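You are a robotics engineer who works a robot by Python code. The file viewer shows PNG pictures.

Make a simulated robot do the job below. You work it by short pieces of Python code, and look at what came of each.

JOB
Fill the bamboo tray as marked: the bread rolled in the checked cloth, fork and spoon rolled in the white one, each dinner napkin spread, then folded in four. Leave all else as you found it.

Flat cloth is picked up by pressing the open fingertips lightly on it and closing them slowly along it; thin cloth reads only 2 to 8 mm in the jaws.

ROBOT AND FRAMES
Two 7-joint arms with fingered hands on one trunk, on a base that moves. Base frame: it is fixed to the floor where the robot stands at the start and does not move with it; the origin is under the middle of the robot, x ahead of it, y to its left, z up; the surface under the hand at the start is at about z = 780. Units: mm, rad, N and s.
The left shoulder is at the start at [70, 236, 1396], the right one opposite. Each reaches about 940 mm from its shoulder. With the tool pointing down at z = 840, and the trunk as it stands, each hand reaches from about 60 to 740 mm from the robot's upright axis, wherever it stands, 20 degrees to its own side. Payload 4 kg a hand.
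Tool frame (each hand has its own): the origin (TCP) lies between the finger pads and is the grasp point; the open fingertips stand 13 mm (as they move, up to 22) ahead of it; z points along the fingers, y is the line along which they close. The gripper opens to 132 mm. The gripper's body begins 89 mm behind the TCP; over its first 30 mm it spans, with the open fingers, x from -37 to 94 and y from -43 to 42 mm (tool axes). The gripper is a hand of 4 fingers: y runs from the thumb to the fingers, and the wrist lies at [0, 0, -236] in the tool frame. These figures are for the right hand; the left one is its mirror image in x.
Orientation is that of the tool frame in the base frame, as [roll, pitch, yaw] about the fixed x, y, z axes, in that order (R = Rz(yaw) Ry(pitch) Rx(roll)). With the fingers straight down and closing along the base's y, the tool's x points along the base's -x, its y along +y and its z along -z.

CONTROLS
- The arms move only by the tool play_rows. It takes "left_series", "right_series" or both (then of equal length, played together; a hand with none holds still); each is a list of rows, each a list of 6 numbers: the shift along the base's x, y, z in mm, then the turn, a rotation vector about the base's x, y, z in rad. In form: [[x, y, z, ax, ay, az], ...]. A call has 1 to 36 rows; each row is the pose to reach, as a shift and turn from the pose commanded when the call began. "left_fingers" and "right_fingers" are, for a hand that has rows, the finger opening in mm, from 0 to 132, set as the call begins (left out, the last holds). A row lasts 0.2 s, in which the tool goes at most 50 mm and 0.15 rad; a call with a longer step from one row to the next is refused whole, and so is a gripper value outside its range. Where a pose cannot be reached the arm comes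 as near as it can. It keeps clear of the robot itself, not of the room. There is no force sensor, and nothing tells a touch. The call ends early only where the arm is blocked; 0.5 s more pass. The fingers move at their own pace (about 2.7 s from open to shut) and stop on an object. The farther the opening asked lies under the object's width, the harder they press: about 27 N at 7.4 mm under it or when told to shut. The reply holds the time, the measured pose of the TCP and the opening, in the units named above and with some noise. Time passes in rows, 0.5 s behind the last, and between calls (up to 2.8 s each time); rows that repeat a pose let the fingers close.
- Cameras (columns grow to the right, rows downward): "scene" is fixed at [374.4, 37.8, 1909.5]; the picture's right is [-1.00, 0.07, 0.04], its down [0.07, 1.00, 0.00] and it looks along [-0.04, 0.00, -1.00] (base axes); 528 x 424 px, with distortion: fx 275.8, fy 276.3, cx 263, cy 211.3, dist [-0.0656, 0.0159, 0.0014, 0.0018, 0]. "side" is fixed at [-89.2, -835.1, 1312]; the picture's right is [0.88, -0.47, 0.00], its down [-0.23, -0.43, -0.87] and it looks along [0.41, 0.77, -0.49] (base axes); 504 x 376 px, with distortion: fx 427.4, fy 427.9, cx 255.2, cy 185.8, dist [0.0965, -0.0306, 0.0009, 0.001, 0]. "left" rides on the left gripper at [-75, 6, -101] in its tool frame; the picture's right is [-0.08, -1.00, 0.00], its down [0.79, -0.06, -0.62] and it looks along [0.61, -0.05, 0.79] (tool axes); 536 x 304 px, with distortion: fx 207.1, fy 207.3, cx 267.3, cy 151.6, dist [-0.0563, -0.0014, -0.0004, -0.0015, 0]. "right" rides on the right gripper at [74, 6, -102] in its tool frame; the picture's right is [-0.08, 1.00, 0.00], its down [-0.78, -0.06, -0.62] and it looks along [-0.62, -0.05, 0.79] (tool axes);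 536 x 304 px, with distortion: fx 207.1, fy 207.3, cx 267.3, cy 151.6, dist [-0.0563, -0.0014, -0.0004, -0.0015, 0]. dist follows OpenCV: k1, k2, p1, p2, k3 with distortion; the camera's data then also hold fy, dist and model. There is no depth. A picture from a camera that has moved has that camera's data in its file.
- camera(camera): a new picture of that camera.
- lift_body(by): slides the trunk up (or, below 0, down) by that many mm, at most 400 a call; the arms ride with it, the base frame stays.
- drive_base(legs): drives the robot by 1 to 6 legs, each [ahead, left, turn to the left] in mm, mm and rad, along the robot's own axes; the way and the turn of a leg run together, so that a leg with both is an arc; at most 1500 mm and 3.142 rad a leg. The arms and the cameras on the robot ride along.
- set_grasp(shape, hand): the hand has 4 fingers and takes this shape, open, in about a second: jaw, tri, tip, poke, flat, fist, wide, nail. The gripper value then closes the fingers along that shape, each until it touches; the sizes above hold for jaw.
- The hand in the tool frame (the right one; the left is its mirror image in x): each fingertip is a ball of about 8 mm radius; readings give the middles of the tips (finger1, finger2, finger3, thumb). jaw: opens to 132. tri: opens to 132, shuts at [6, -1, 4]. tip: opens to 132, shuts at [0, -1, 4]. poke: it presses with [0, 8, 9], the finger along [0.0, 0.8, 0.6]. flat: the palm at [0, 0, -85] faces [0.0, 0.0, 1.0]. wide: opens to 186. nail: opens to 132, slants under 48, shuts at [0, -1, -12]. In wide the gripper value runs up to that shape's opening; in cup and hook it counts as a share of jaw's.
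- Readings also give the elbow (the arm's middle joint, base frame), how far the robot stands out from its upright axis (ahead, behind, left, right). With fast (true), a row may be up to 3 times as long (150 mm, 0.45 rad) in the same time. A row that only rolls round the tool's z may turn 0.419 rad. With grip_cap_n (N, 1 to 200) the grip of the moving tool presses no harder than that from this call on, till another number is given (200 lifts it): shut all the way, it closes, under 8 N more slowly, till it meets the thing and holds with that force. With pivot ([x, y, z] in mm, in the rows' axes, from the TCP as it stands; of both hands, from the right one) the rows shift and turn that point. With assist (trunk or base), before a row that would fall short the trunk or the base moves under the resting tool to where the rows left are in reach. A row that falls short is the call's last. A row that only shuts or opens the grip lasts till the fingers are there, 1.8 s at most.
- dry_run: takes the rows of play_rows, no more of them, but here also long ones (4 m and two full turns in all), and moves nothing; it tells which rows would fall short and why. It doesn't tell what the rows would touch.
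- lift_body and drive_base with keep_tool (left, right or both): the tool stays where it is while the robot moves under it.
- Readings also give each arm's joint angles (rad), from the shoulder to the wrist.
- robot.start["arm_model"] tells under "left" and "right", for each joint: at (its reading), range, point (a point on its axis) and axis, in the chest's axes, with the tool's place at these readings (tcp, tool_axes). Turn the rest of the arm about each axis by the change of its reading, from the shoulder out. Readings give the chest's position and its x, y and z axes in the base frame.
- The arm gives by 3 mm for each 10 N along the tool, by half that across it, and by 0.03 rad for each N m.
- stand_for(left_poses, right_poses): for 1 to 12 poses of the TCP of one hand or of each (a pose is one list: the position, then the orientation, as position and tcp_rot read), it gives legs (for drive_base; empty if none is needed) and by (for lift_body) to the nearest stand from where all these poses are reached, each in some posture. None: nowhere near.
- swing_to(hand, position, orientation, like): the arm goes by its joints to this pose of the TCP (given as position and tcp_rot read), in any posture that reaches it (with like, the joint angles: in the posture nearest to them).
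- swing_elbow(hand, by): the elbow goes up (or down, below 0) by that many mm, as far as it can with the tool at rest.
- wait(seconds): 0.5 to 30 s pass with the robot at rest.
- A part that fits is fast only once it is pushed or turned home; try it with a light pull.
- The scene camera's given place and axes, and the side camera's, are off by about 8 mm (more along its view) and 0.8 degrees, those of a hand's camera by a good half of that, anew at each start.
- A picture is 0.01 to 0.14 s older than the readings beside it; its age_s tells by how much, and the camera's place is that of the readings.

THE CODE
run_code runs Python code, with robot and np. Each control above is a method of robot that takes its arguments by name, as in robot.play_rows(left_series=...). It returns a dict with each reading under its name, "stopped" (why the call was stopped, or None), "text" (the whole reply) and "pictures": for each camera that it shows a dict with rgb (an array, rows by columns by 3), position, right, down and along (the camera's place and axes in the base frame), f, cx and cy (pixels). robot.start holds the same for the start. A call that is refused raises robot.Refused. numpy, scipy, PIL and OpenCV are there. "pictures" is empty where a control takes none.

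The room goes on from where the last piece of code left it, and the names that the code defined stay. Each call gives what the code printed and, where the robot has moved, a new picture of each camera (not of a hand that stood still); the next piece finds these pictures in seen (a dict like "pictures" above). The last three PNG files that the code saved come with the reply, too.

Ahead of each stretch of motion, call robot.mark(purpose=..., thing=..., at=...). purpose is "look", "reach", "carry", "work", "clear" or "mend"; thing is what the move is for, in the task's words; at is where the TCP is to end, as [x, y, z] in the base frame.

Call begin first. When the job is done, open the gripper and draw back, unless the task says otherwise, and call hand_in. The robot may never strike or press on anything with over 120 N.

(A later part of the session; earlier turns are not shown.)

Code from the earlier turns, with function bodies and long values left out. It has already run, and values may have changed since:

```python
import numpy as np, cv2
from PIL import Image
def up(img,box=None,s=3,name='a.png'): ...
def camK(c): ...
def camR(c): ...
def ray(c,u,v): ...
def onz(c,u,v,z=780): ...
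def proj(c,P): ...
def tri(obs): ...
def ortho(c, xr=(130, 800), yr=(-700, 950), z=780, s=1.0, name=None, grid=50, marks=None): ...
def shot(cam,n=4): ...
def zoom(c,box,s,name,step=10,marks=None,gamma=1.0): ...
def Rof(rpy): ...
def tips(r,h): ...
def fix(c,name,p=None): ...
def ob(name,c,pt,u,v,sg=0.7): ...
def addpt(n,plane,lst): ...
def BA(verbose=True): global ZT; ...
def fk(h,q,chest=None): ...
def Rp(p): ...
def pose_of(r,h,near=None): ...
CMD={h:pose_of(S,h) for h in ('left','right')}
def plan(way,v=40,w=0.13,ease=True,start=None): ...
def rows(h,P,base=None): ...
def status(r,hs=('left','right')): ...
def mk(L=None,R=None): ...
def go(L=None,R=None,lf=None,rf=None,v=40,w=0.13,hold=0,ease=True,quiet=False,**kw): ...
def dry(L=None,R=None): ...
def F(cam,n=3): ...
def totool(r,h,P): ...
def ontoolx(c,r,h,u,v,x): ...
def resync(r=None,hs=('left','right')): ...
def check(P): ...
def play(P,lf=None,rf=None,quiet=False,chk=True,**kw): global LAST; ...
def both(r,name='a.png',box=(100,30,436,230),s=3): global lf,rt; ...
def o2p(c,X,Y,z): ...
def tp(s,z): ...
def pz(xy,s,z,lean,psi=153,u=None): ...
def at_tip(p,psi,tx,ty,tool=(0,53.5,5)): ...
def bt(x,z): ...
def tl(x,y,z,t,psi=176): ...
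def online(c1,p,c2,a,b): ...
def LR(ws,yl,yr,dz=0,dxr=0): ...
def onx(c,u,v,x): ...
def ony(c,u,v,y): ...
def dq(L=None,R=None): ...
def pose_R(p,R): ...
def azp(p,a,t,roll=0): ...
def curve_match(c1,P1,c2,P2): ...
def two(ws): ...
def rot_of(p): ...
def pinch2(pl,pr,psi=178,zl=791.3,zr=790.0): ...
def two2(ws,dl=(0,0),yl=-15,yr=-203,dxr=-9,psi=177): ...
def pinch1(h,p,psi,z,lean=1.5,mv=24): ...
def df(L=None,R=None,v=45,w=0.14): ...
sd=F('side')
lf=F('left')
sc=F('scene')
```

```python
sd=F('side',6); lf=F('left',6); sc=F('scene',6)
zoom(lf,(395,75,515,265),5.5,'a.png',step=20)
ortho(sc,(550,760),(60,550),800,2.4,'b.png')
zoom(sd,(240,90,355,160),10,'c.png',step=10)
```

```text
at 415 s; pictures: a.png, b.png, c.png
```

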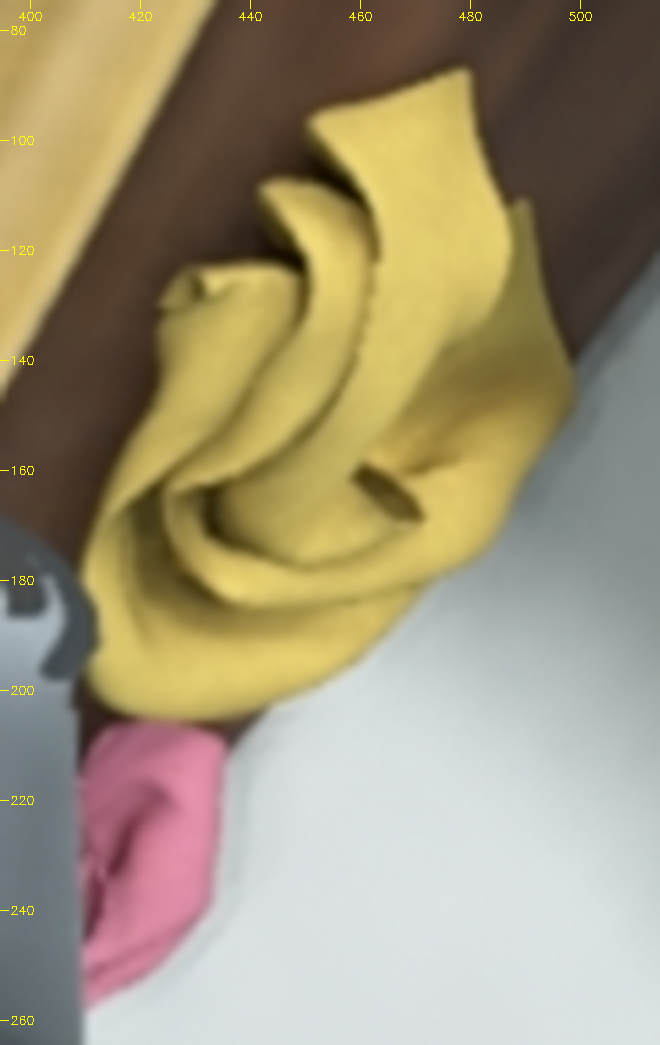

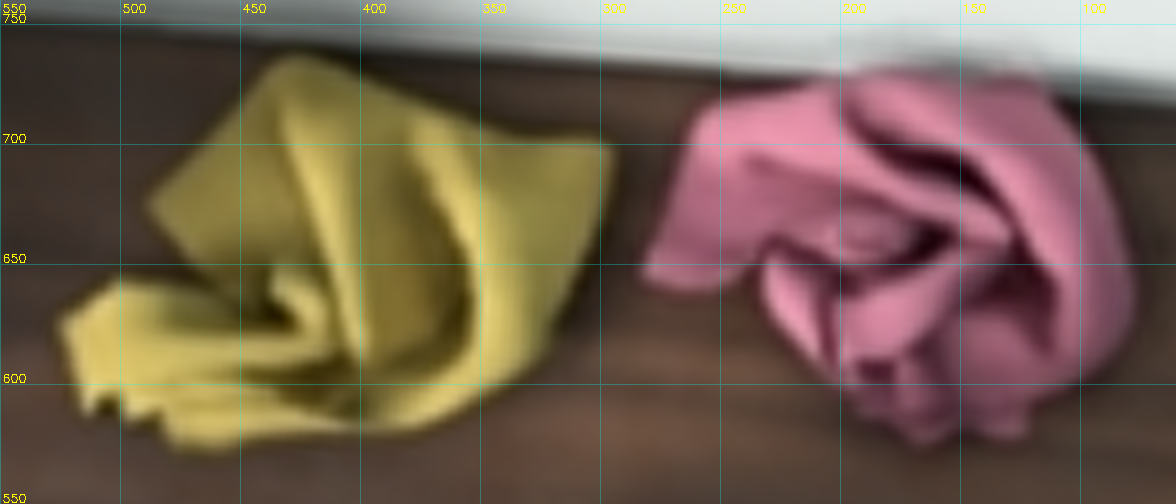

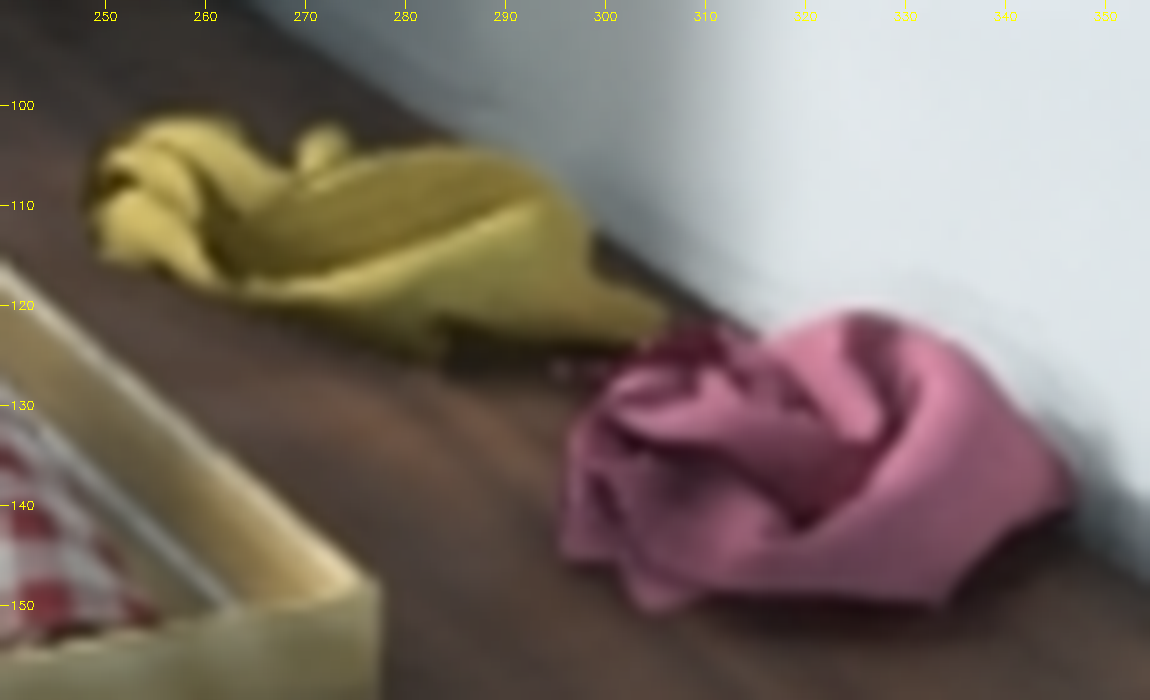

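```python
def sp(x,y,z=800): return proj(sc,np.array([[x,y,z]]))[0]
for nm,(u,v),(x,y) in [('A tip',(479.5,87.5),(625,526)),('A fold',(451,96),(590,514)),('B',(489.5,111),(675,489)),('fold2',(442,109),(586,497)),('nub',(470,168),(645,436))]:
    p,e=tri([(lf,u,v),(sc,*sp(x,y))]); print(nm,np.round(p),np.round(e,1),'side',np.round(proj(sd,p[None])[0],1), 'onz783',np.round(onz(lf,u,v,783)))
for p in [[615,505,800,176,0,0],[615,505,800,176,0,-10],[615,505,800,176,10,-15],[672,465,792,86,0,-20],[672,465,792,266,0,0],[672,465,792,266,0,-15]]:
    print(p,df(L=[[520,530,920,p[3],0,-10],[p[0],p[1],880,*p[3:]],p]))
```

```text
A tip [629. 533. 783.] [0.2 0.2] side [255.  106.5] onz783 [629. 533. 783.]
A fold [592. 520. 781.] [1.8 1.8] side [248.  109.6] onz783 [589. 520. 783.]
B [680. 496. 780.] [0.6 0.6] side [271.8 108. ] onz783 [675. 497. 783.]
fold2 [588. 502. 783.] [2.2 2.2] side [249.1 110.9] onz783 [585. 501. 783.]
nub [639. 428. 828.] [1.7 1.7] side [271.8 102.6] onz783 [723. 380. 783.]
[615, 505, 800, 176, 0, 0] left hand would fall short: row 10 (row 10: joint 3 at its end (1 is at the shoulder); short by 12.0 mm and 0.0 rad; another posture of the arm reaches the last pose; with assist the robot looks for a
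[615, 505, 800, 176, 0, -10] ('OK', 10)
[615, 505, 800, 176, 10, -15] ('OK', 10)
[672, 465, 792, 86, 0, -20] ('OK', 28)
[672, 465, 792, 266, 0, 0] left hand would fall short: row 27, 28 (row 27: the arm is stretched; short by 31.0 mm and 0.0 rad; the last pose is in reach with the trunk moved by -100.0 mm; with assist the robot looks for a place
[672, 465, 792, 266, 0, -15] ('OK', 28)
at 415 s; pictures: scene, side
```

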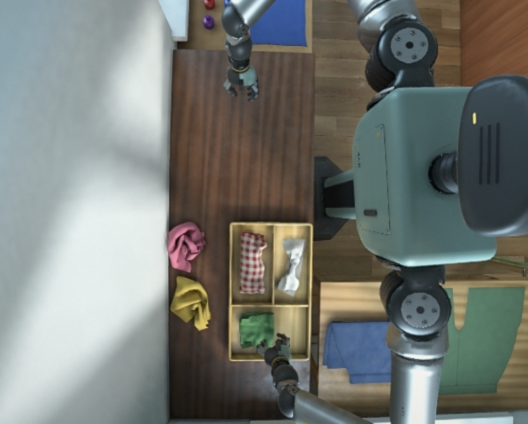

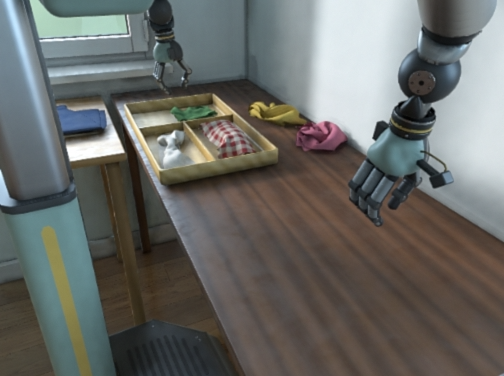

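```python
robot.mark(purpose='reach',thing='yellow dinner napkin',at=[625,470,800])
r=go(L=[[470,525,915,176,0,-8],[600,485,885,176,0,-12]],v=42,lf=44)
lf0=lf; lf=F('left',5)
zoom(lf,(150,0,450,220),3.6,'a.png',step=20)
```

```text
left at [600.3 484.8 882.4 176.   -0.2 -11.8] err [ 0.3 -0.2 -2.6 -0.  -0.2  0.2] w 44.4 q [1.24, 0.96, -1.71, 1.14, -0.91, -0.04, -1.46] elb [ 279.  502. 1313.]
   tips [[-22.3, 29.8, 5.2], [0.0, 29.9, 5.8], [22.6, 29.6, 4.5], [-0.4, -32.7, 3.4]]
at 417 s; pictures: scene, left, side, a.png
```

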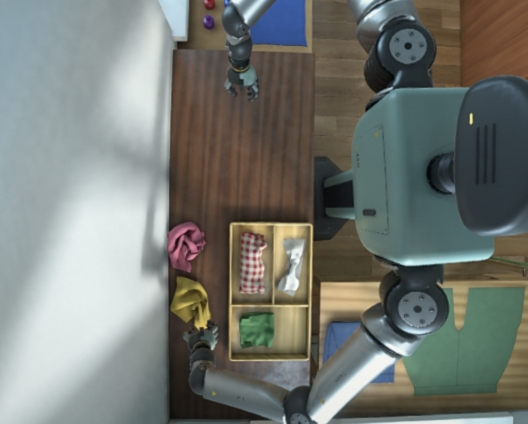

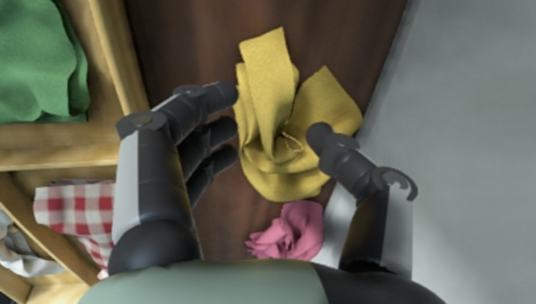

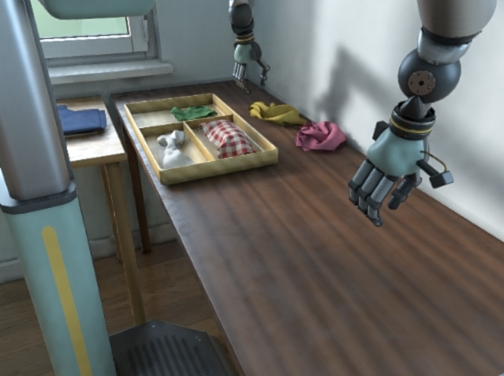

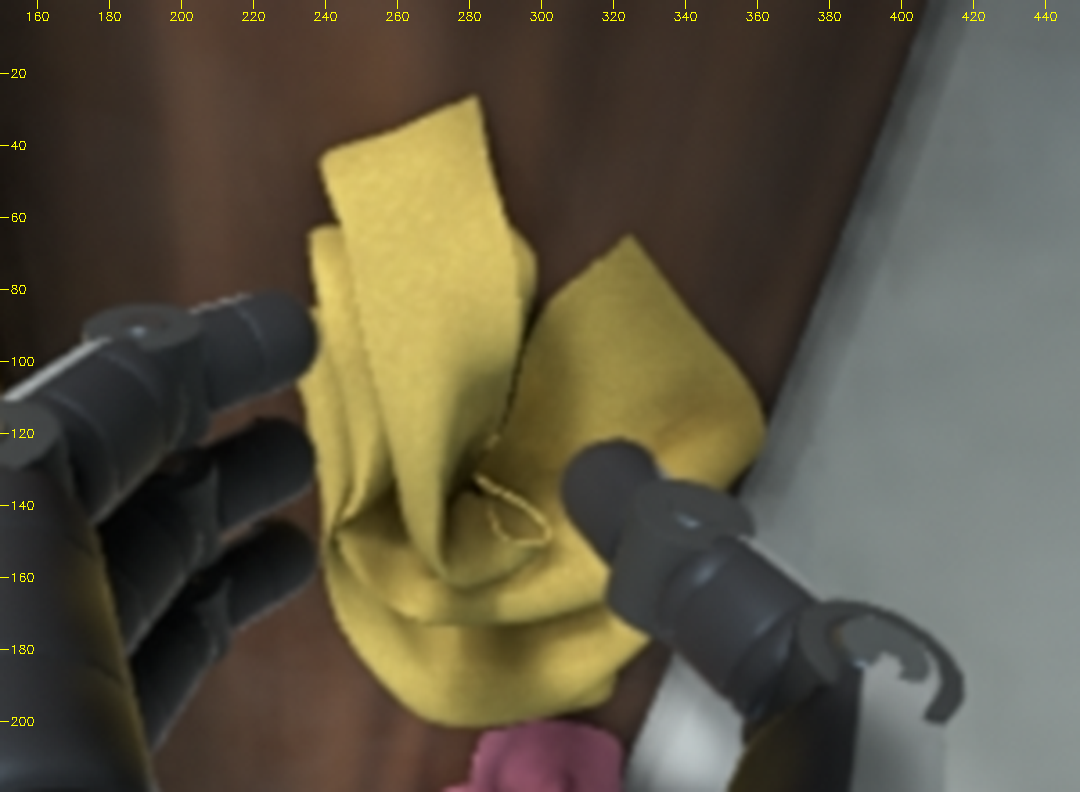

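```python
for nm,a,b in [('nub far',(471,169),(301,149)),('nub near',(459,160),(281,132)),('A',(479.5,87.5),(281.5,26)),('B',(489.5,111),(324.5,65)),('Afold',(451,96),(238.5,43))]:
    p,e=tri([(lf0,*a),(lf,*b)]); print(nm,np.round(p),np.round(e,1),np.round(proj(sd,p[None])[0],1))
# top outlines seen from the side camera
for nm,uv,y in [('strip top',(258,101.5),485),('strip',(264,104),460),('strip low',(267,107),435),('ridge',(283,104),418),('ridge near',(270,108.5),405),('nub top',(272,102),428)]:
    print(nm,np.round(ony(sd,*uv,y)))
zoom(lf,(250,105,330,185),12,'a.png',step=10)
```

```text
nub far [648. 425. 826.] [0.9 0.9] [274.2 103. ]
nub near [628. 438. 815.] [3.8 3.8] [267.3 105.9]
A [632. 534. 781.] [1.7 1.7] [255.7 107. ]
B [682. 497. 779.] [1.6 1.6] [272.3 108.4]
Afold [592. 520. 780.] [1.4 1.4] [247.9 110. ]
(c1, P1, c2, P2)
strip top [615. 485. 819.]
strip [626. 460. 815.]
strip low [625. 435. 812.]
ridge [680. 418. 819.]
ridge near [620. 405. 817.]
nub top [641. 428. 830.]
at 417 s; pictures: a.png
```

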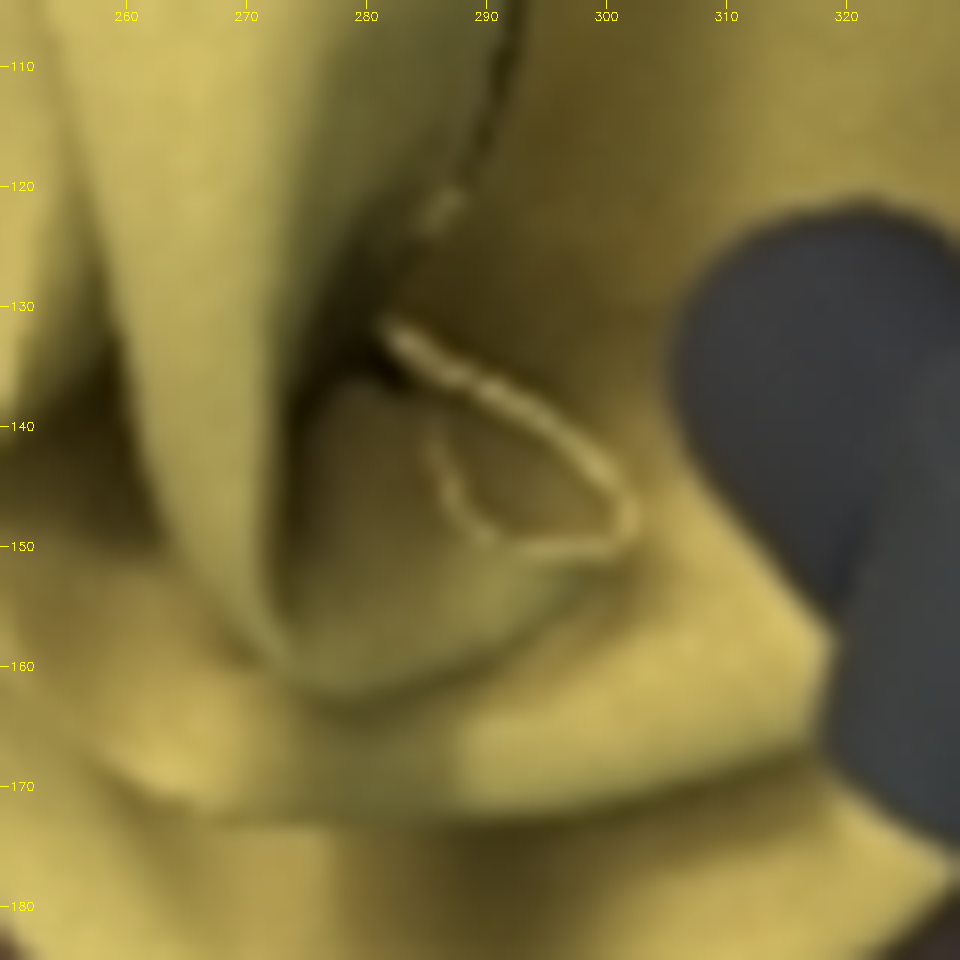

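```python
near=[(240,47),(245,62),(248,78),(253,98),(258,120)]
near0=[(451,96),(456,103),(461,111),(463,122),(462,135),(459,146),(453,155),(445,162)]
print(curve_match(lf,near,lf0,near0))
far=[(283,32),(287,48),(291,63),(294,80),(293,100),(289,118)]
for z in (800,810): print(z,[np.round(onz(lf,*p,z))[:2].tolist() for p in far])
for z in (815,): print(z,[np.round(onz(lf,*p,z))[:2].tolist() for p in near])
print('fold2',[np.round(onz(lf,*p,810))[:2].tolist() for p in [(236,65),(238,85),(243,110)]])
for ty in (-4,-6,-8): print(ty,df(L=[[618,487,850,176,0,ty],[622,487,812,176,0,ty]]))
```

```text
[(array([594., 518., 779.]), 0.1), (array([596., 509., 797.]), 0.0), (array([597., 499., 809.]), 0.0), (array([599., 483., 816.]), 0.1), (array([603., 462., 820.]), 0.1)]
800 [[629.0, 533.0], [633.0, 520.0], [638.0, 507.0], [642.0, 491.0], [643.0, 471.0], [640.0, 450.0]]
810 [[626.0, 534.0], [630.0, 522.0], [634.0, 510.0], [639.0, 495.0], [639.0, 475.0], [637.0, 456.0]]
815 [[591.0, 525.0], [594.0, 514.0], [596.0, 501.0], [600.0, 482.0], [604.0, 459.0]]
fold2 [[587.0, 510.0], [587.0, 493.0], [590.0, 469.0]]
-4 ('OK', 2)
-6 ('OK', 2)
-8 ('OK', 2)
at 417 s; pictures: scene, side
```

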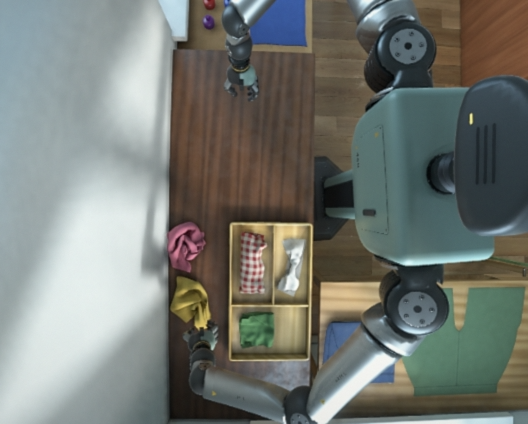

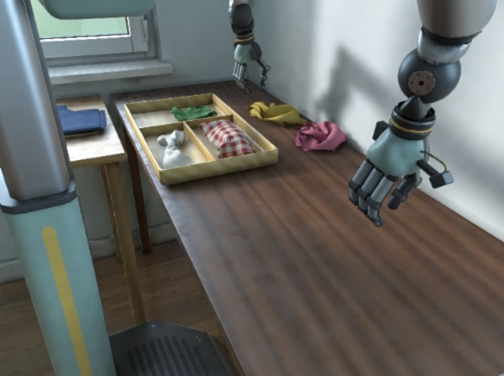

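```python
robot.mark(purpose='reach',thing='yellow dinner napkin',at=[622,489,813])
r=go(L=[[618,489,845,176,0,-6],[622,489,813,176,0,-4]],v=[20,12],lf=37,quiet=True)
r=go(L=[[622,489,812,176,0,-4]],lf=0,hold=5,grip_cap_n=5)
lf=F('left',3); sd=F('side',3)
zoom(lf,(150,20,420,220),3.6,'a.png',step=20)
zoom(sd,(230,60,330,140),9,'b.png',step=10)
```

```text
left at [622.8 489.3 812.6 175.8   0.1  -3.8] err [ 0.8  0.3  0.6 -0.2  0.1  0.2] w 0.0 q [1.17, 0.48, -2.1, 0.34, -0.84, 0.48, -1.48] elb [ 360.  373. 1255.]
   tips [[-23.4, 0.7, 4.7], [0.1, 10.8, 7.7], [22.8, 4.0, 5.4], [0.5, -8.1, 4.2]]
at 422 s; pictures: scene, left, side, a.png, b.png
```

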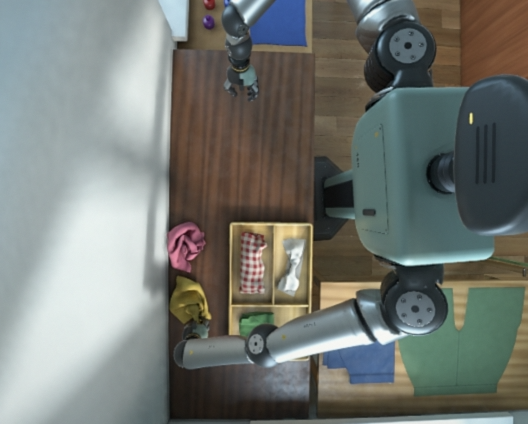

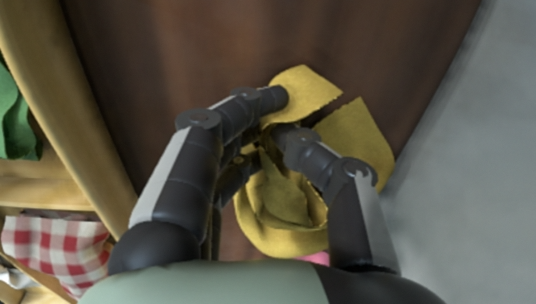

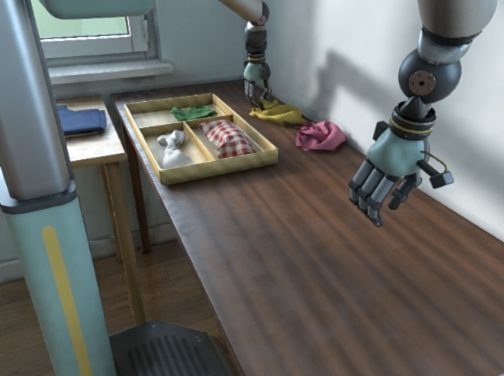

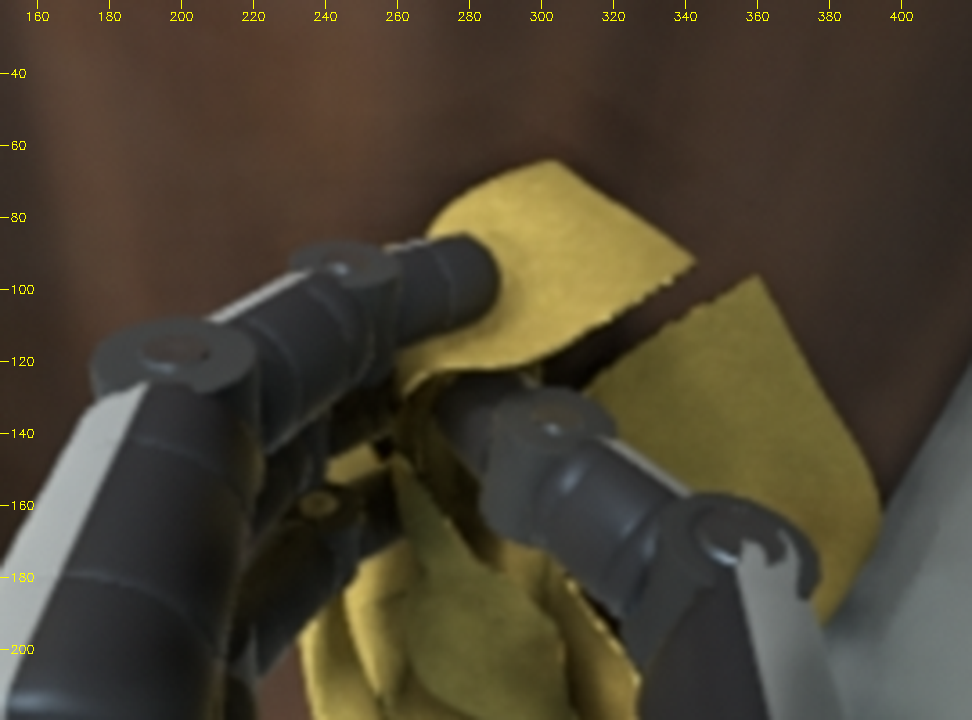

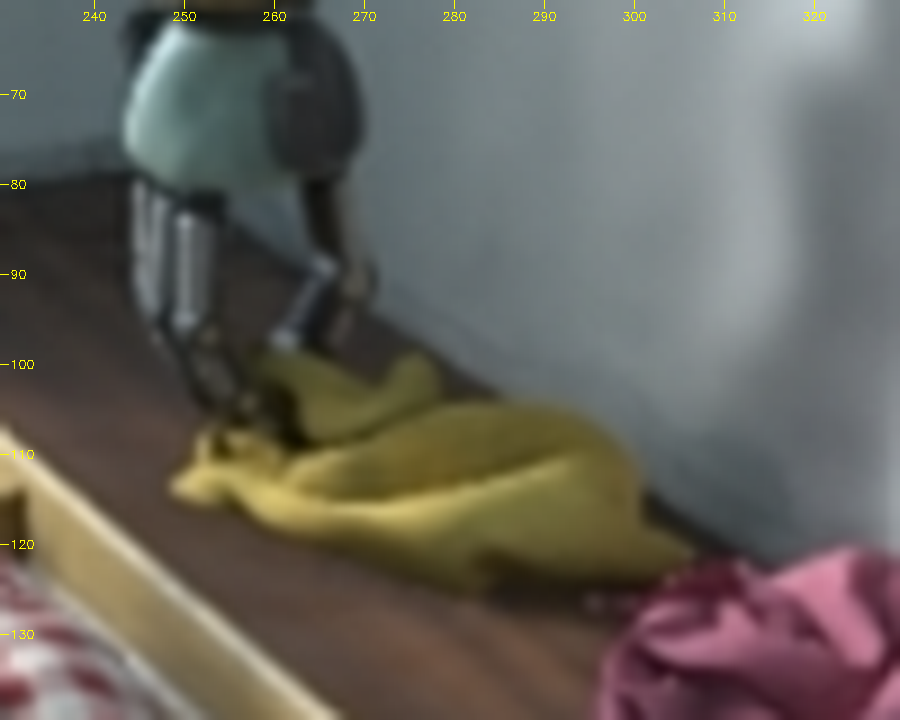

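```python
La=[[618,485,900,176,-2,-6],[590,455,1070,176,-12,-6],[545,370,1215,178,-24,0]]
Lb=[[480,140,1275,180,-35,0],[450,-60,1280,180,-40,0]]
Rr=[list(CMD['right'])]*3+[[420,-320,935,180,45,0],[450,-230,950,180,70,0]]
print(df(L=La+Lb,R=Rr))
```

```text
('OK', 20)
at 422 s; pictures: scene, side
```

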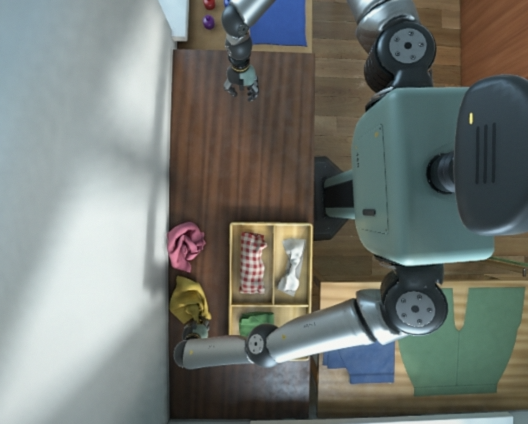

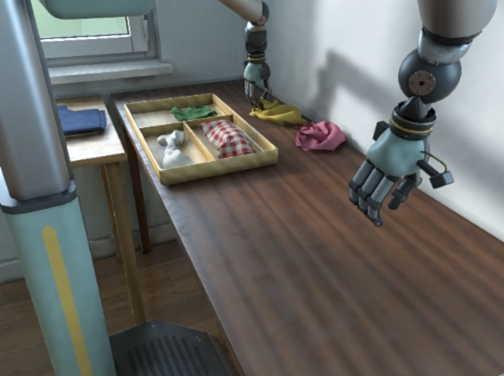

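```python
robot.mark(purpose='carry',thing='yellow dinner napkin',at=[450,-60,1280])
r=go(L=La+Lb,R=Rr,v=[25,38,38,38,34],rf=40,grip_cap_n=7)
sd=F('side',3); rt=F('right',3); lf=F('left',3)
zoom(sd,(200,0,440,220),4,'a.png',step=20)
zoom(rt,(0,0,536,304),2,'b.png',step=40)
```

```text
left at [ 451.3  -60.7 1280.7  180.1  -39.8    0.3] err [ 1.3 -0.7  0.7  0.1  0.2  0.3] w 0.0 q [2.0, 0.63, -1.69, 2.06, -0.78, 0.38, 0.13] elb [ 345.  415. 1517.]
   tips [[-23.1, -0.7, 5.5], [-0.2, 12.1, 6.7], [22.8, 4.0, 5.4], [0.1, -6.7, 5.4]]
right at [ 448.9 -230.8  949.8  180.    70.    -0.2] err [-1.1 -0.8 -0.2  0.   0.  -0.2] w 39.3 q [0.97, 1.12, -1.75, 1.46, -0.32, 0.98, -1.04] elb [ 215. -538. 1288.]
   tips [[22.6, 27.8, 5.5], [-0.5, 28.3, 5.4], [-22.0, 28.0, 4.9], [0.0, -28.4, 4.4]]
at 431 s; pictures: scene, right, left, side, a.png, b.png
```

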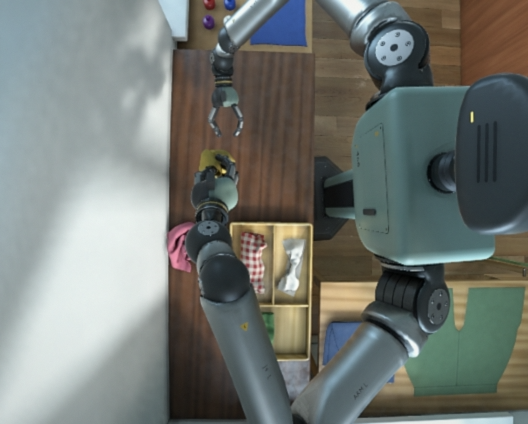

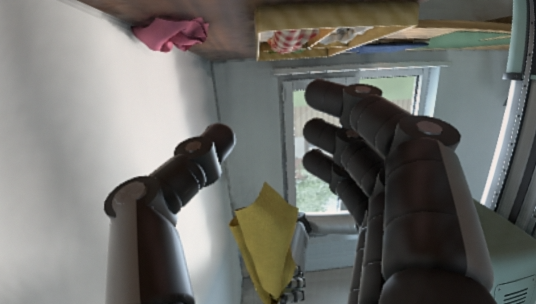

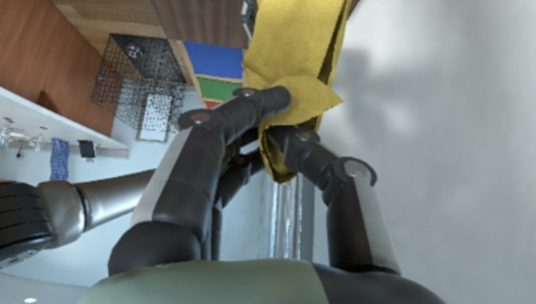

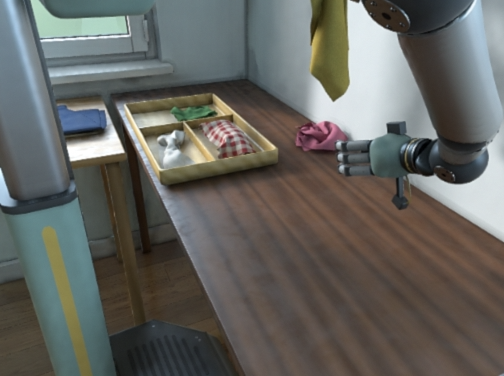

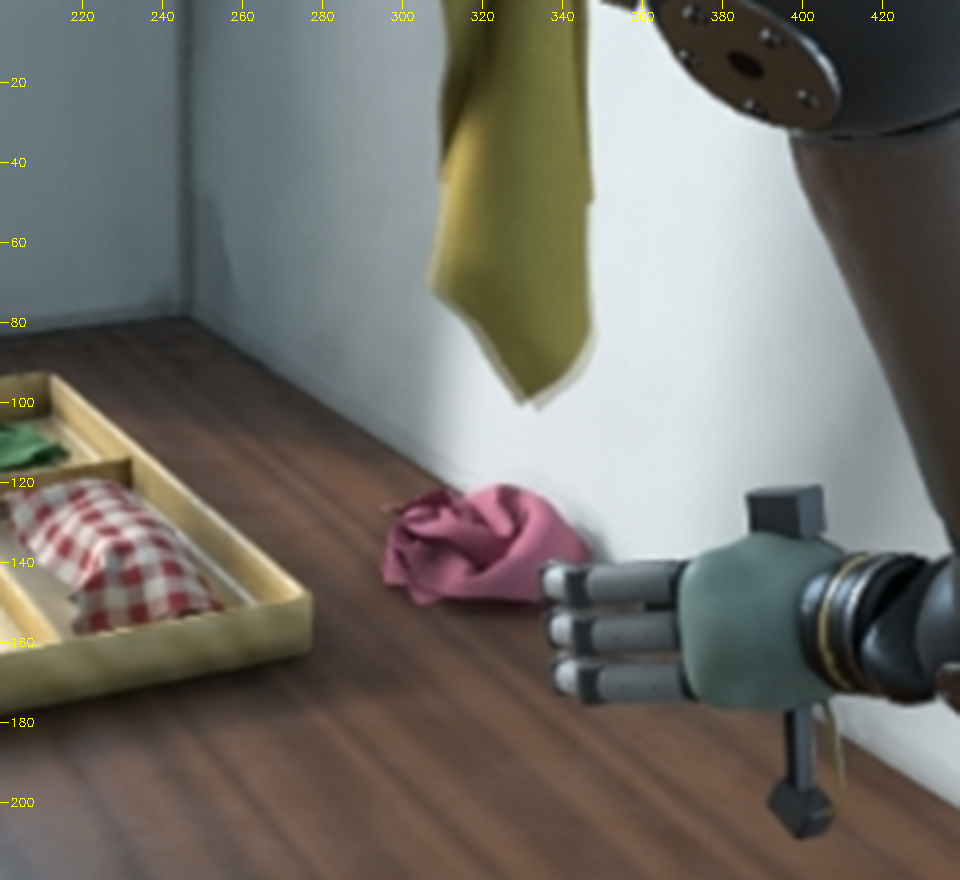

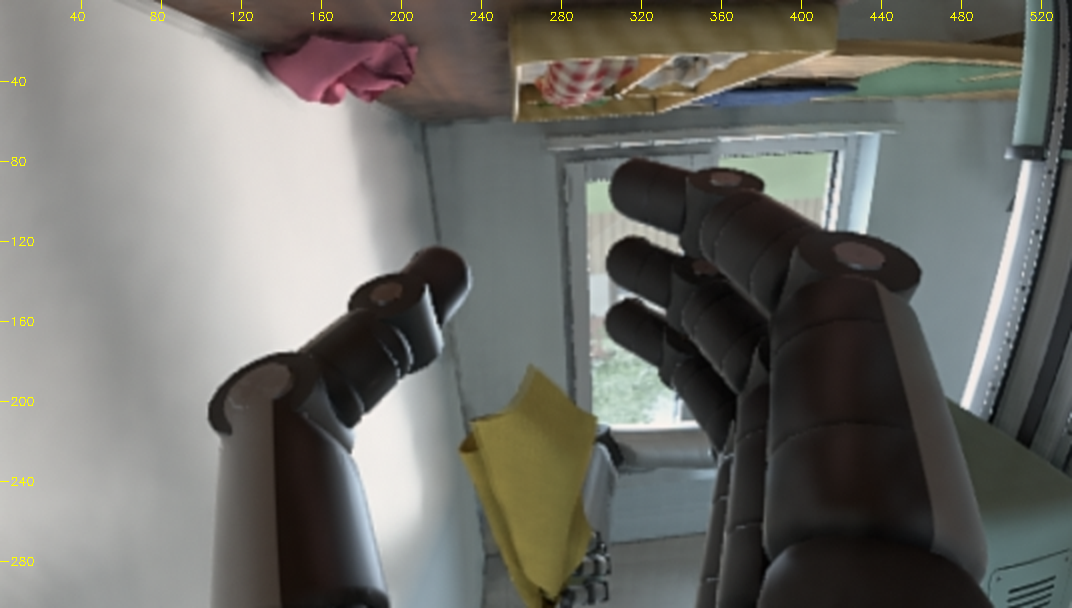

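```python
sd=F('side',2); rt=F('right',2); lf=F('left',2); sc=F('scene',2)
a=zoom(sd,(295,0,365,110),8,None,step=10); b=zoom(rt,(215,170,325,304),6.56,None,step=10)
h=min(a.shape[0],b.shape[0]); Image.fromarray(np.hstack([a[:h],b[:h]])).save('a.png')
zoom(lf,(180,0,400,200),4,'b.png',step=20)
```

```text
at 431 s; pictures: a.png, b.png
```

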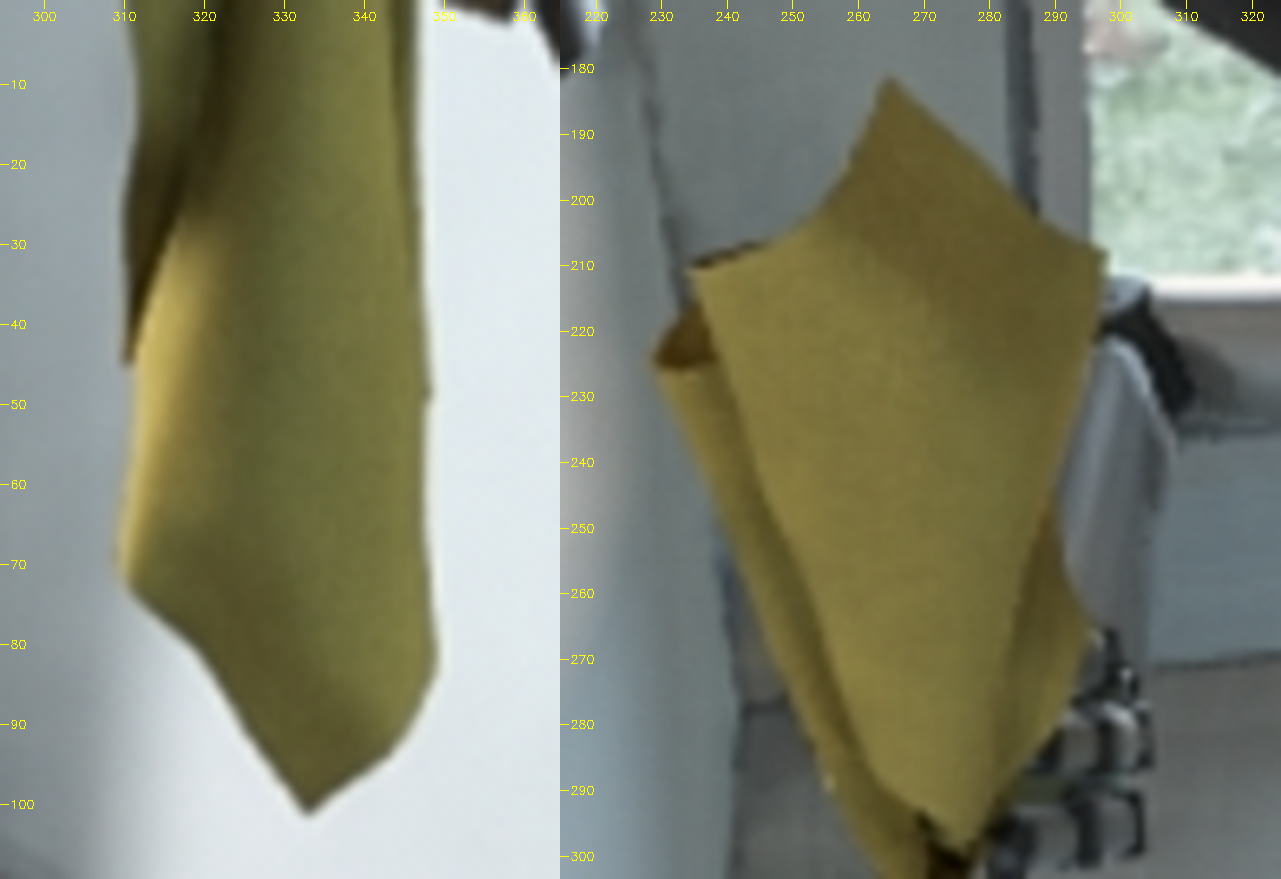

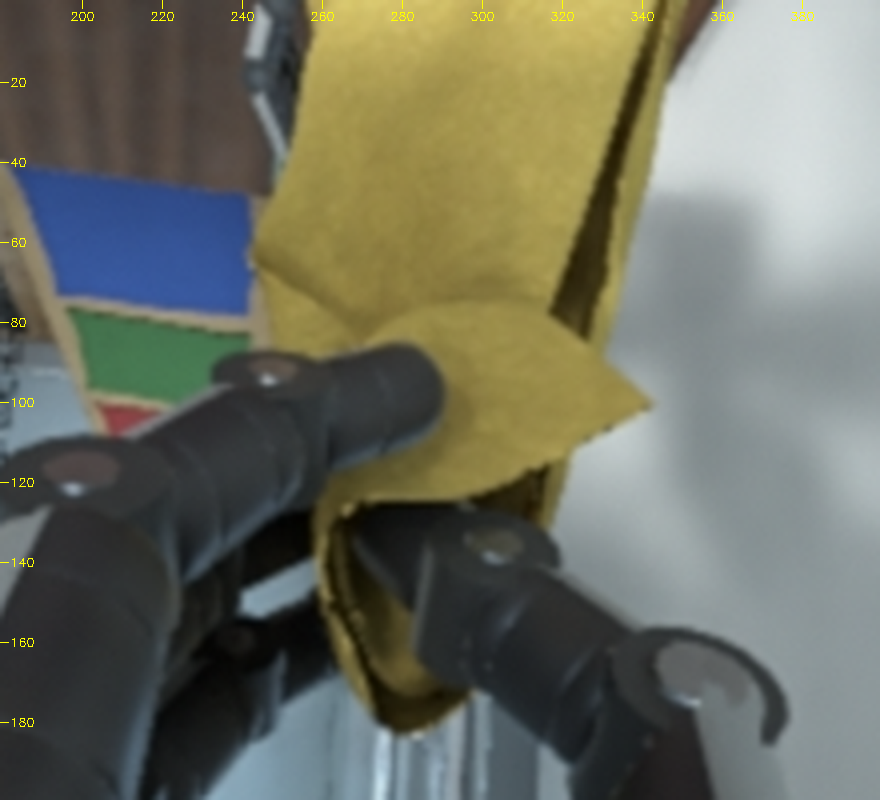

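```python
T,e=tri([(sd,333,101.5),(rt,265,181)]); print(np.round(T),e)
A,e=tri([(sd,309.5,72),(rt,298,208.5)]); print(np.round(A),e)
B,e=tri([(sd,349,82),(rt,234.5,210)]); print(np.round(B),e)
print(curve_match(sd,[(325,90),(319,80)],rt,[(265,181),(275,190),(287,202),(298,208.5)]))
print(curve_match(sd,[(338,98),(343,94),(347,87)],rt,[(265,181),(259,193),(253,202),(246,206),(234.5,210)]))
n=np.cross(A-T,B-T); print(np.round(n/np.linalg.norm(n),2))
```

```text
[ 460. -137. 1025.] [0.8494256642649347, 0.8494256642651407]
[ 420. -104. 1084.] [0.28865318514093735, 0.2886531851412204]
[ 498. -136. 1061.] [0.3039865861721938, 0.30398658617219937]
[(array([ 462., -105., 1041.]), 0.3), (array([ 465.,  -77., 1055.]), 0.6)]
[(array([ 466., -146., 1034.]), 0.1), (array([ 474., -151., 1043.]), 0.1), (array([ 488., -144., 1053.]), 0.0)]
[ 0.3  0.9 -0.3]
at 431 s; pictures: none, as the robot has not moved
```

```python
robot.mark(purpose='reach',thing='corner of the yellow dinner napkin',at=[440,-130,1045])
print(df(L=[[450,-60,1280,110,-40,0]],R=[[445,-235,1025,180,84,0]]))
r=go(L=[[450,-60,1280,110,-40,0]],R=[[445,-235,1025,180,84,0]],v=30,w=0.12)
def pair(b1,b2,name='a.png',H=900):
    global sd,rt
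    sd=F('side',2); rt=F('right',2)
    a=zoom(sd,b1,H/(b1[3]-b1[1]),None,step=10); b=zoom(rt,b2,H/(b2[3]-b2[1]),None,step=20)
    h=min(a.shape[0],b.shape[0]); Image.fromarray(np.hstack([a[:h],b[:h]])).save(name)
pair((285,0,375,130),(190,90,370,304))
```

```text
('OK', 9)
left at [ 451.7  -61.2 1280.2  109.8  -40.     0.1] err [ 1.7 -1.2  0.2 -0.2  0.   0.1] w 0.0 q [2.1, 0.62, -1.83, 2.07, -0.65, 0.39, -1.06] elb [ 335.  413. 1543.]
   tips [[-23.1, -0.7, 5.5], [-0.2, 12.1, 6.7], [22.8, 4.0, 5.4], [0.1, -6.7, 5.4]]
right at [ 444.9 -235.  1026.1  179.9   83.8   -0.2] err [-0.1  0.   1.1 -0.1 -0.2 -0.2] w 39.3 q [0.86, 1.2, -1.58, 1.51, -0.2, 1.18, -0.91] elb [ 187. -548. 1296.]
   tips [[22.6, 27.8, 5.5], [-0.5, 28.3, 5.4], [-22.0, 28.0, 4.9], [0.0, -28.4, 4.4]]
at 434 s; pictures: scene, right, left, side, a.png
```

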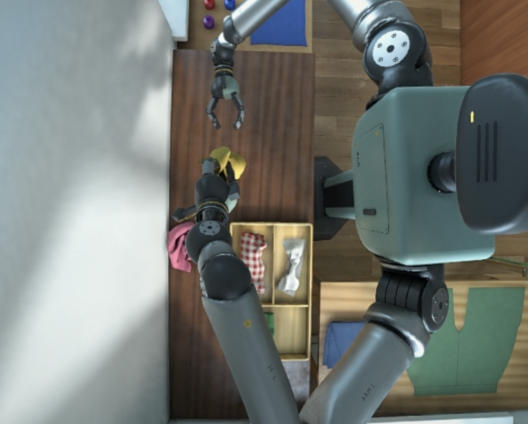

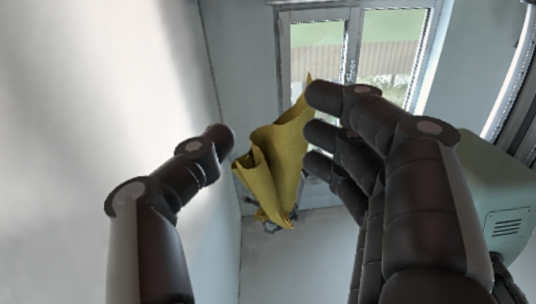

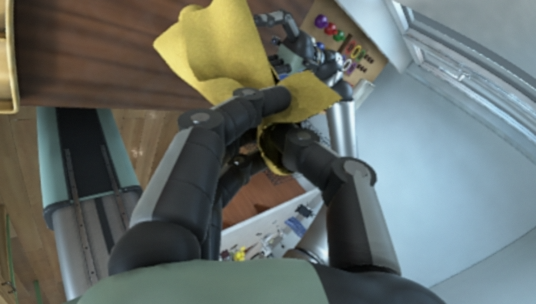

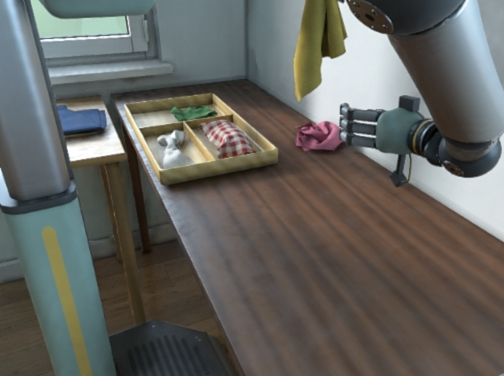

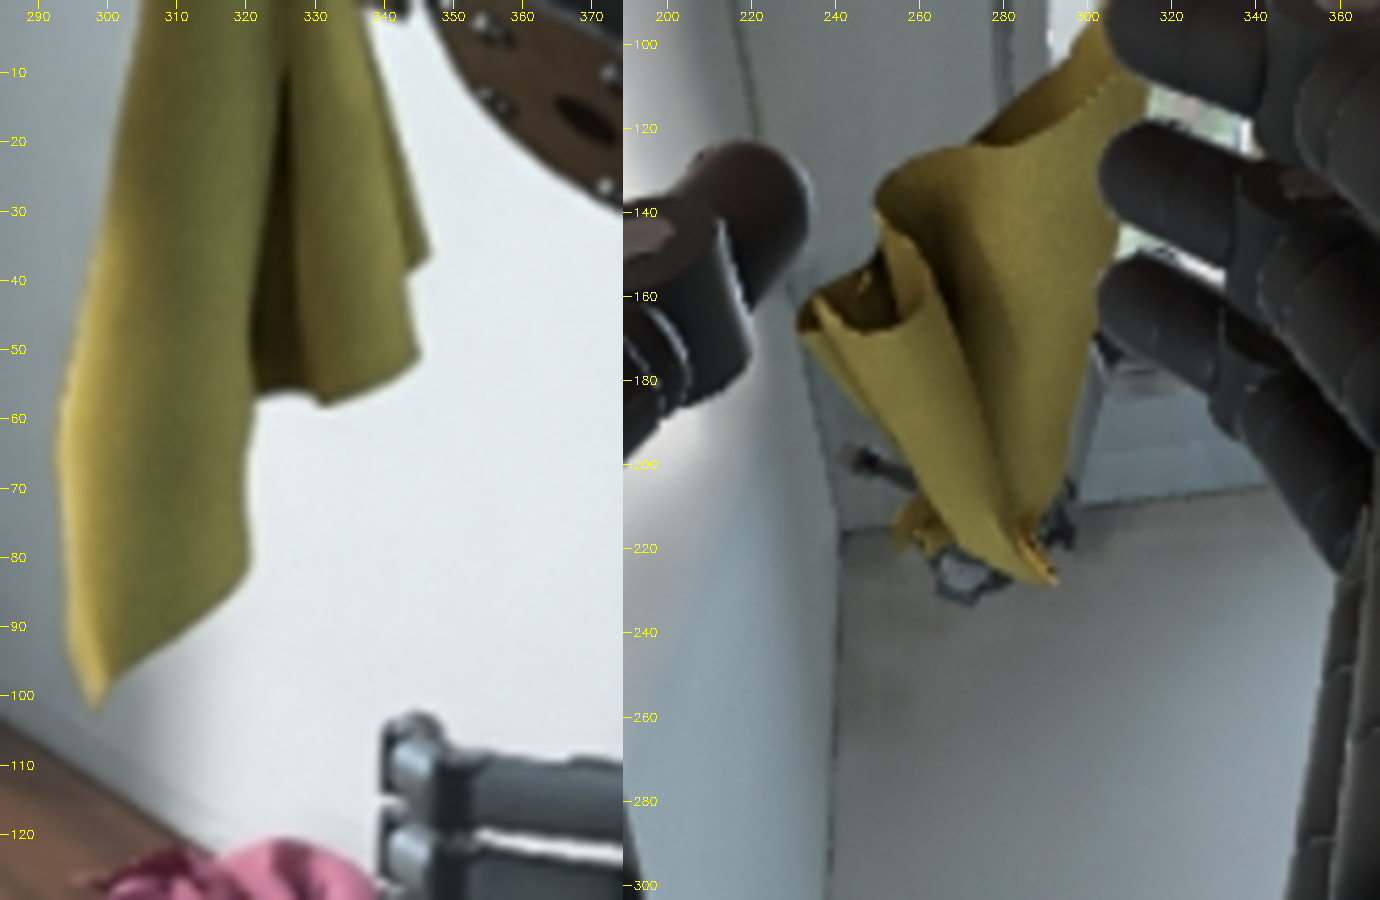

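```python
pair((280,55,335,110),(260,55,340,145),H=800)
T,e=tri([(sd,298,103),(rt,309.5,71.5)]); print(np.round(T),e)
```

```text
[ 398. -100. 1020.] [1.133468547253437, 1.1334685472534503]
at 434 s; pictures: a.png
```

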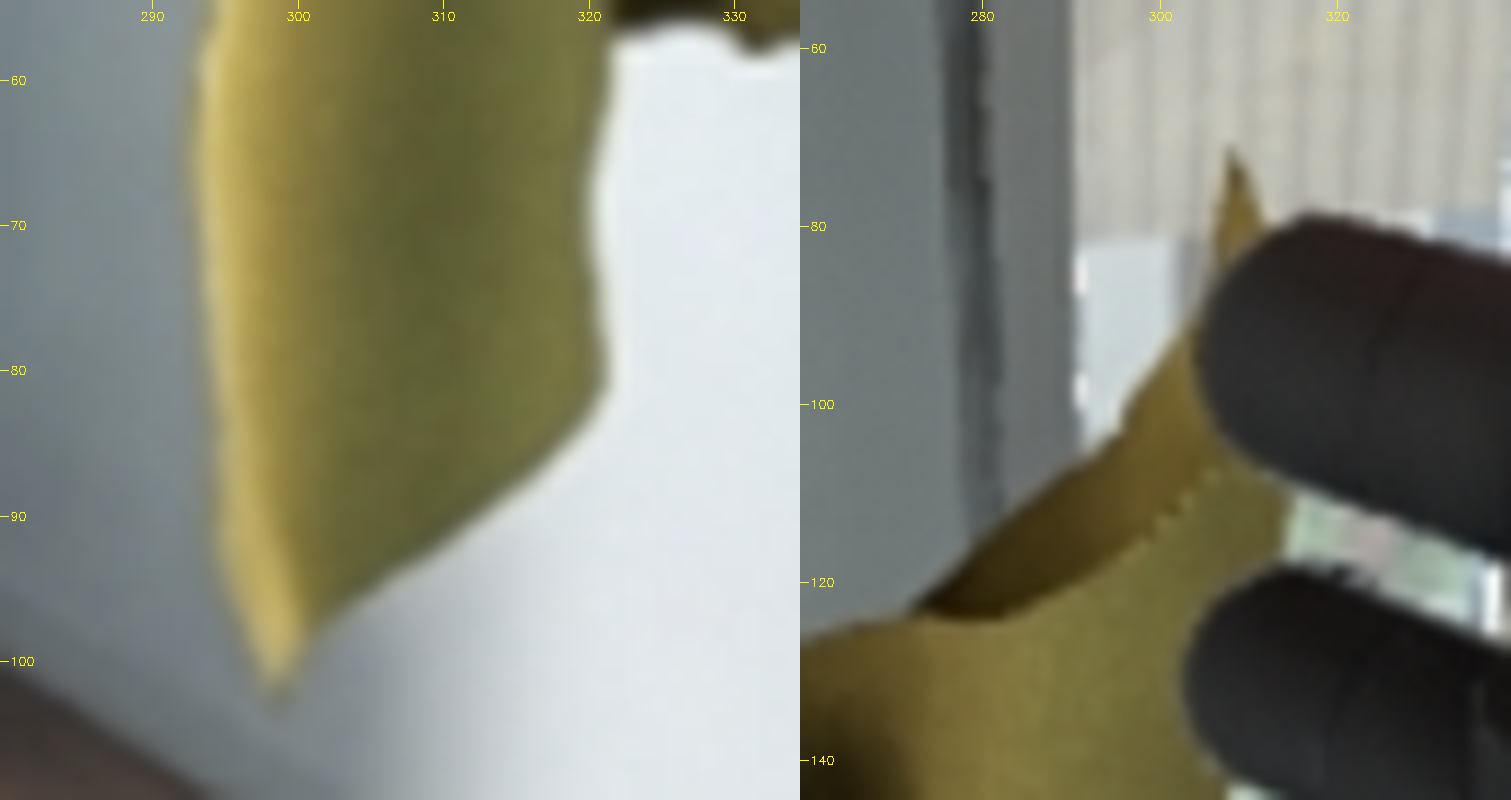

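```python
print(curve_match(sd,[(301,98),(306,94.5),(312,90.5),(318,85.5),(321,81)],rt,[(308,71),(313,83),(315,95),(310,103),(304,110),(297,117),(285,123),(275,124),(262,125)]))
print(curve_match(rt,[(306,82),(303,92),(296,101),(287,110),(273,123)],sd,[(298,103),(295,95),(294,85),(293,70),(294,55)]))
for t in (100,110): print(t,df(R=[[410,-175,1020,180,t-5,0],[399,-106,1038,180,t,0]]))
```

```text
[(array([ 394., -117., 1038.]), 0.1), (array([ 400., -125., 1046.]), 0.1), (array([ 410., -131., 1055.]), 0.2), (array([ 424., -132., 1063.]), 0.1), (array([ 435., -125., 1069.]), 0.1)]
[(array([ 399.,  -87., 1034.]), 0.1), (array([ 402.,  -79., 1048.]), 0.1), (array([ 409.,  -62., 1065.]), 0.0), (array([ 421.,  -41., 1085.]), 0.1), (array([ 438.,  -27., 1106.]), 7.9)]
100 ('OK', 4)
110 ('OK', 6)
at 434 s; pictures: scene, side
```

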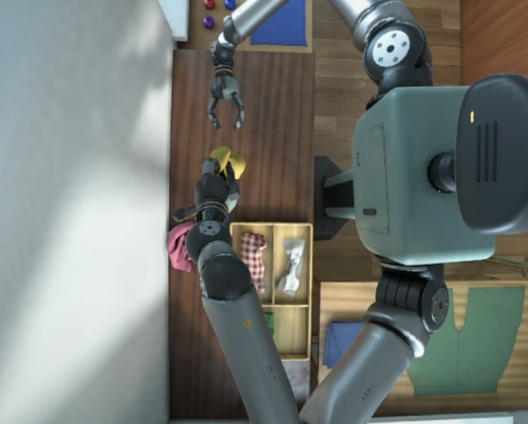

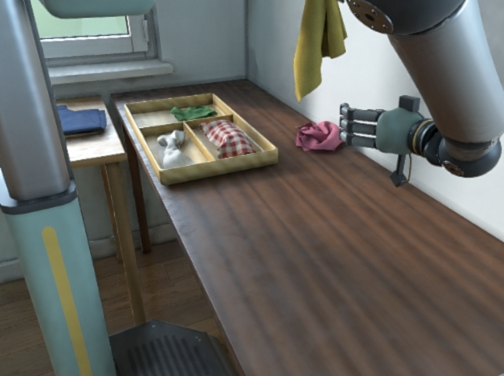

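```python
robot.mark(purpose='reach',thing='corner of the yellow dinner napkin',at=[397,-106,1040])
r=go(R=[[406,-165,1014,180,102,0],[397,-106,1040,180,110,0]],v=[28,16],quiet=True)
pair((270,50,370,130),(200,60,360,220),name='a.png',H=640)
r=go(R=[[397,-106,1040,180,110,0]],rf=0,hold=4,grip_cap_n=7.5)
pair((270,50,370,130),(200,60,360,220),name='b.png',H=640)
```

```text
right at [ 398.  -107.5 1040.4  180.4  110.1    0.1] err [ 1.  -1.5  0.4  0.4  0.1  0.1] w 0.1 q [0.41, 0.93, -1.27, 1.53, 0.13, 1.26, -0.79] elb [ 172. -495. 1190.]
   tips [[22.9, -2.0, 3.9], [0.0, 8.7, 6.6], [-23.4, 2.3, 3.6], [0.2, -9.1, 4.0]]
at 441 s; pictures: scene, right, side, a.png, b.png
```

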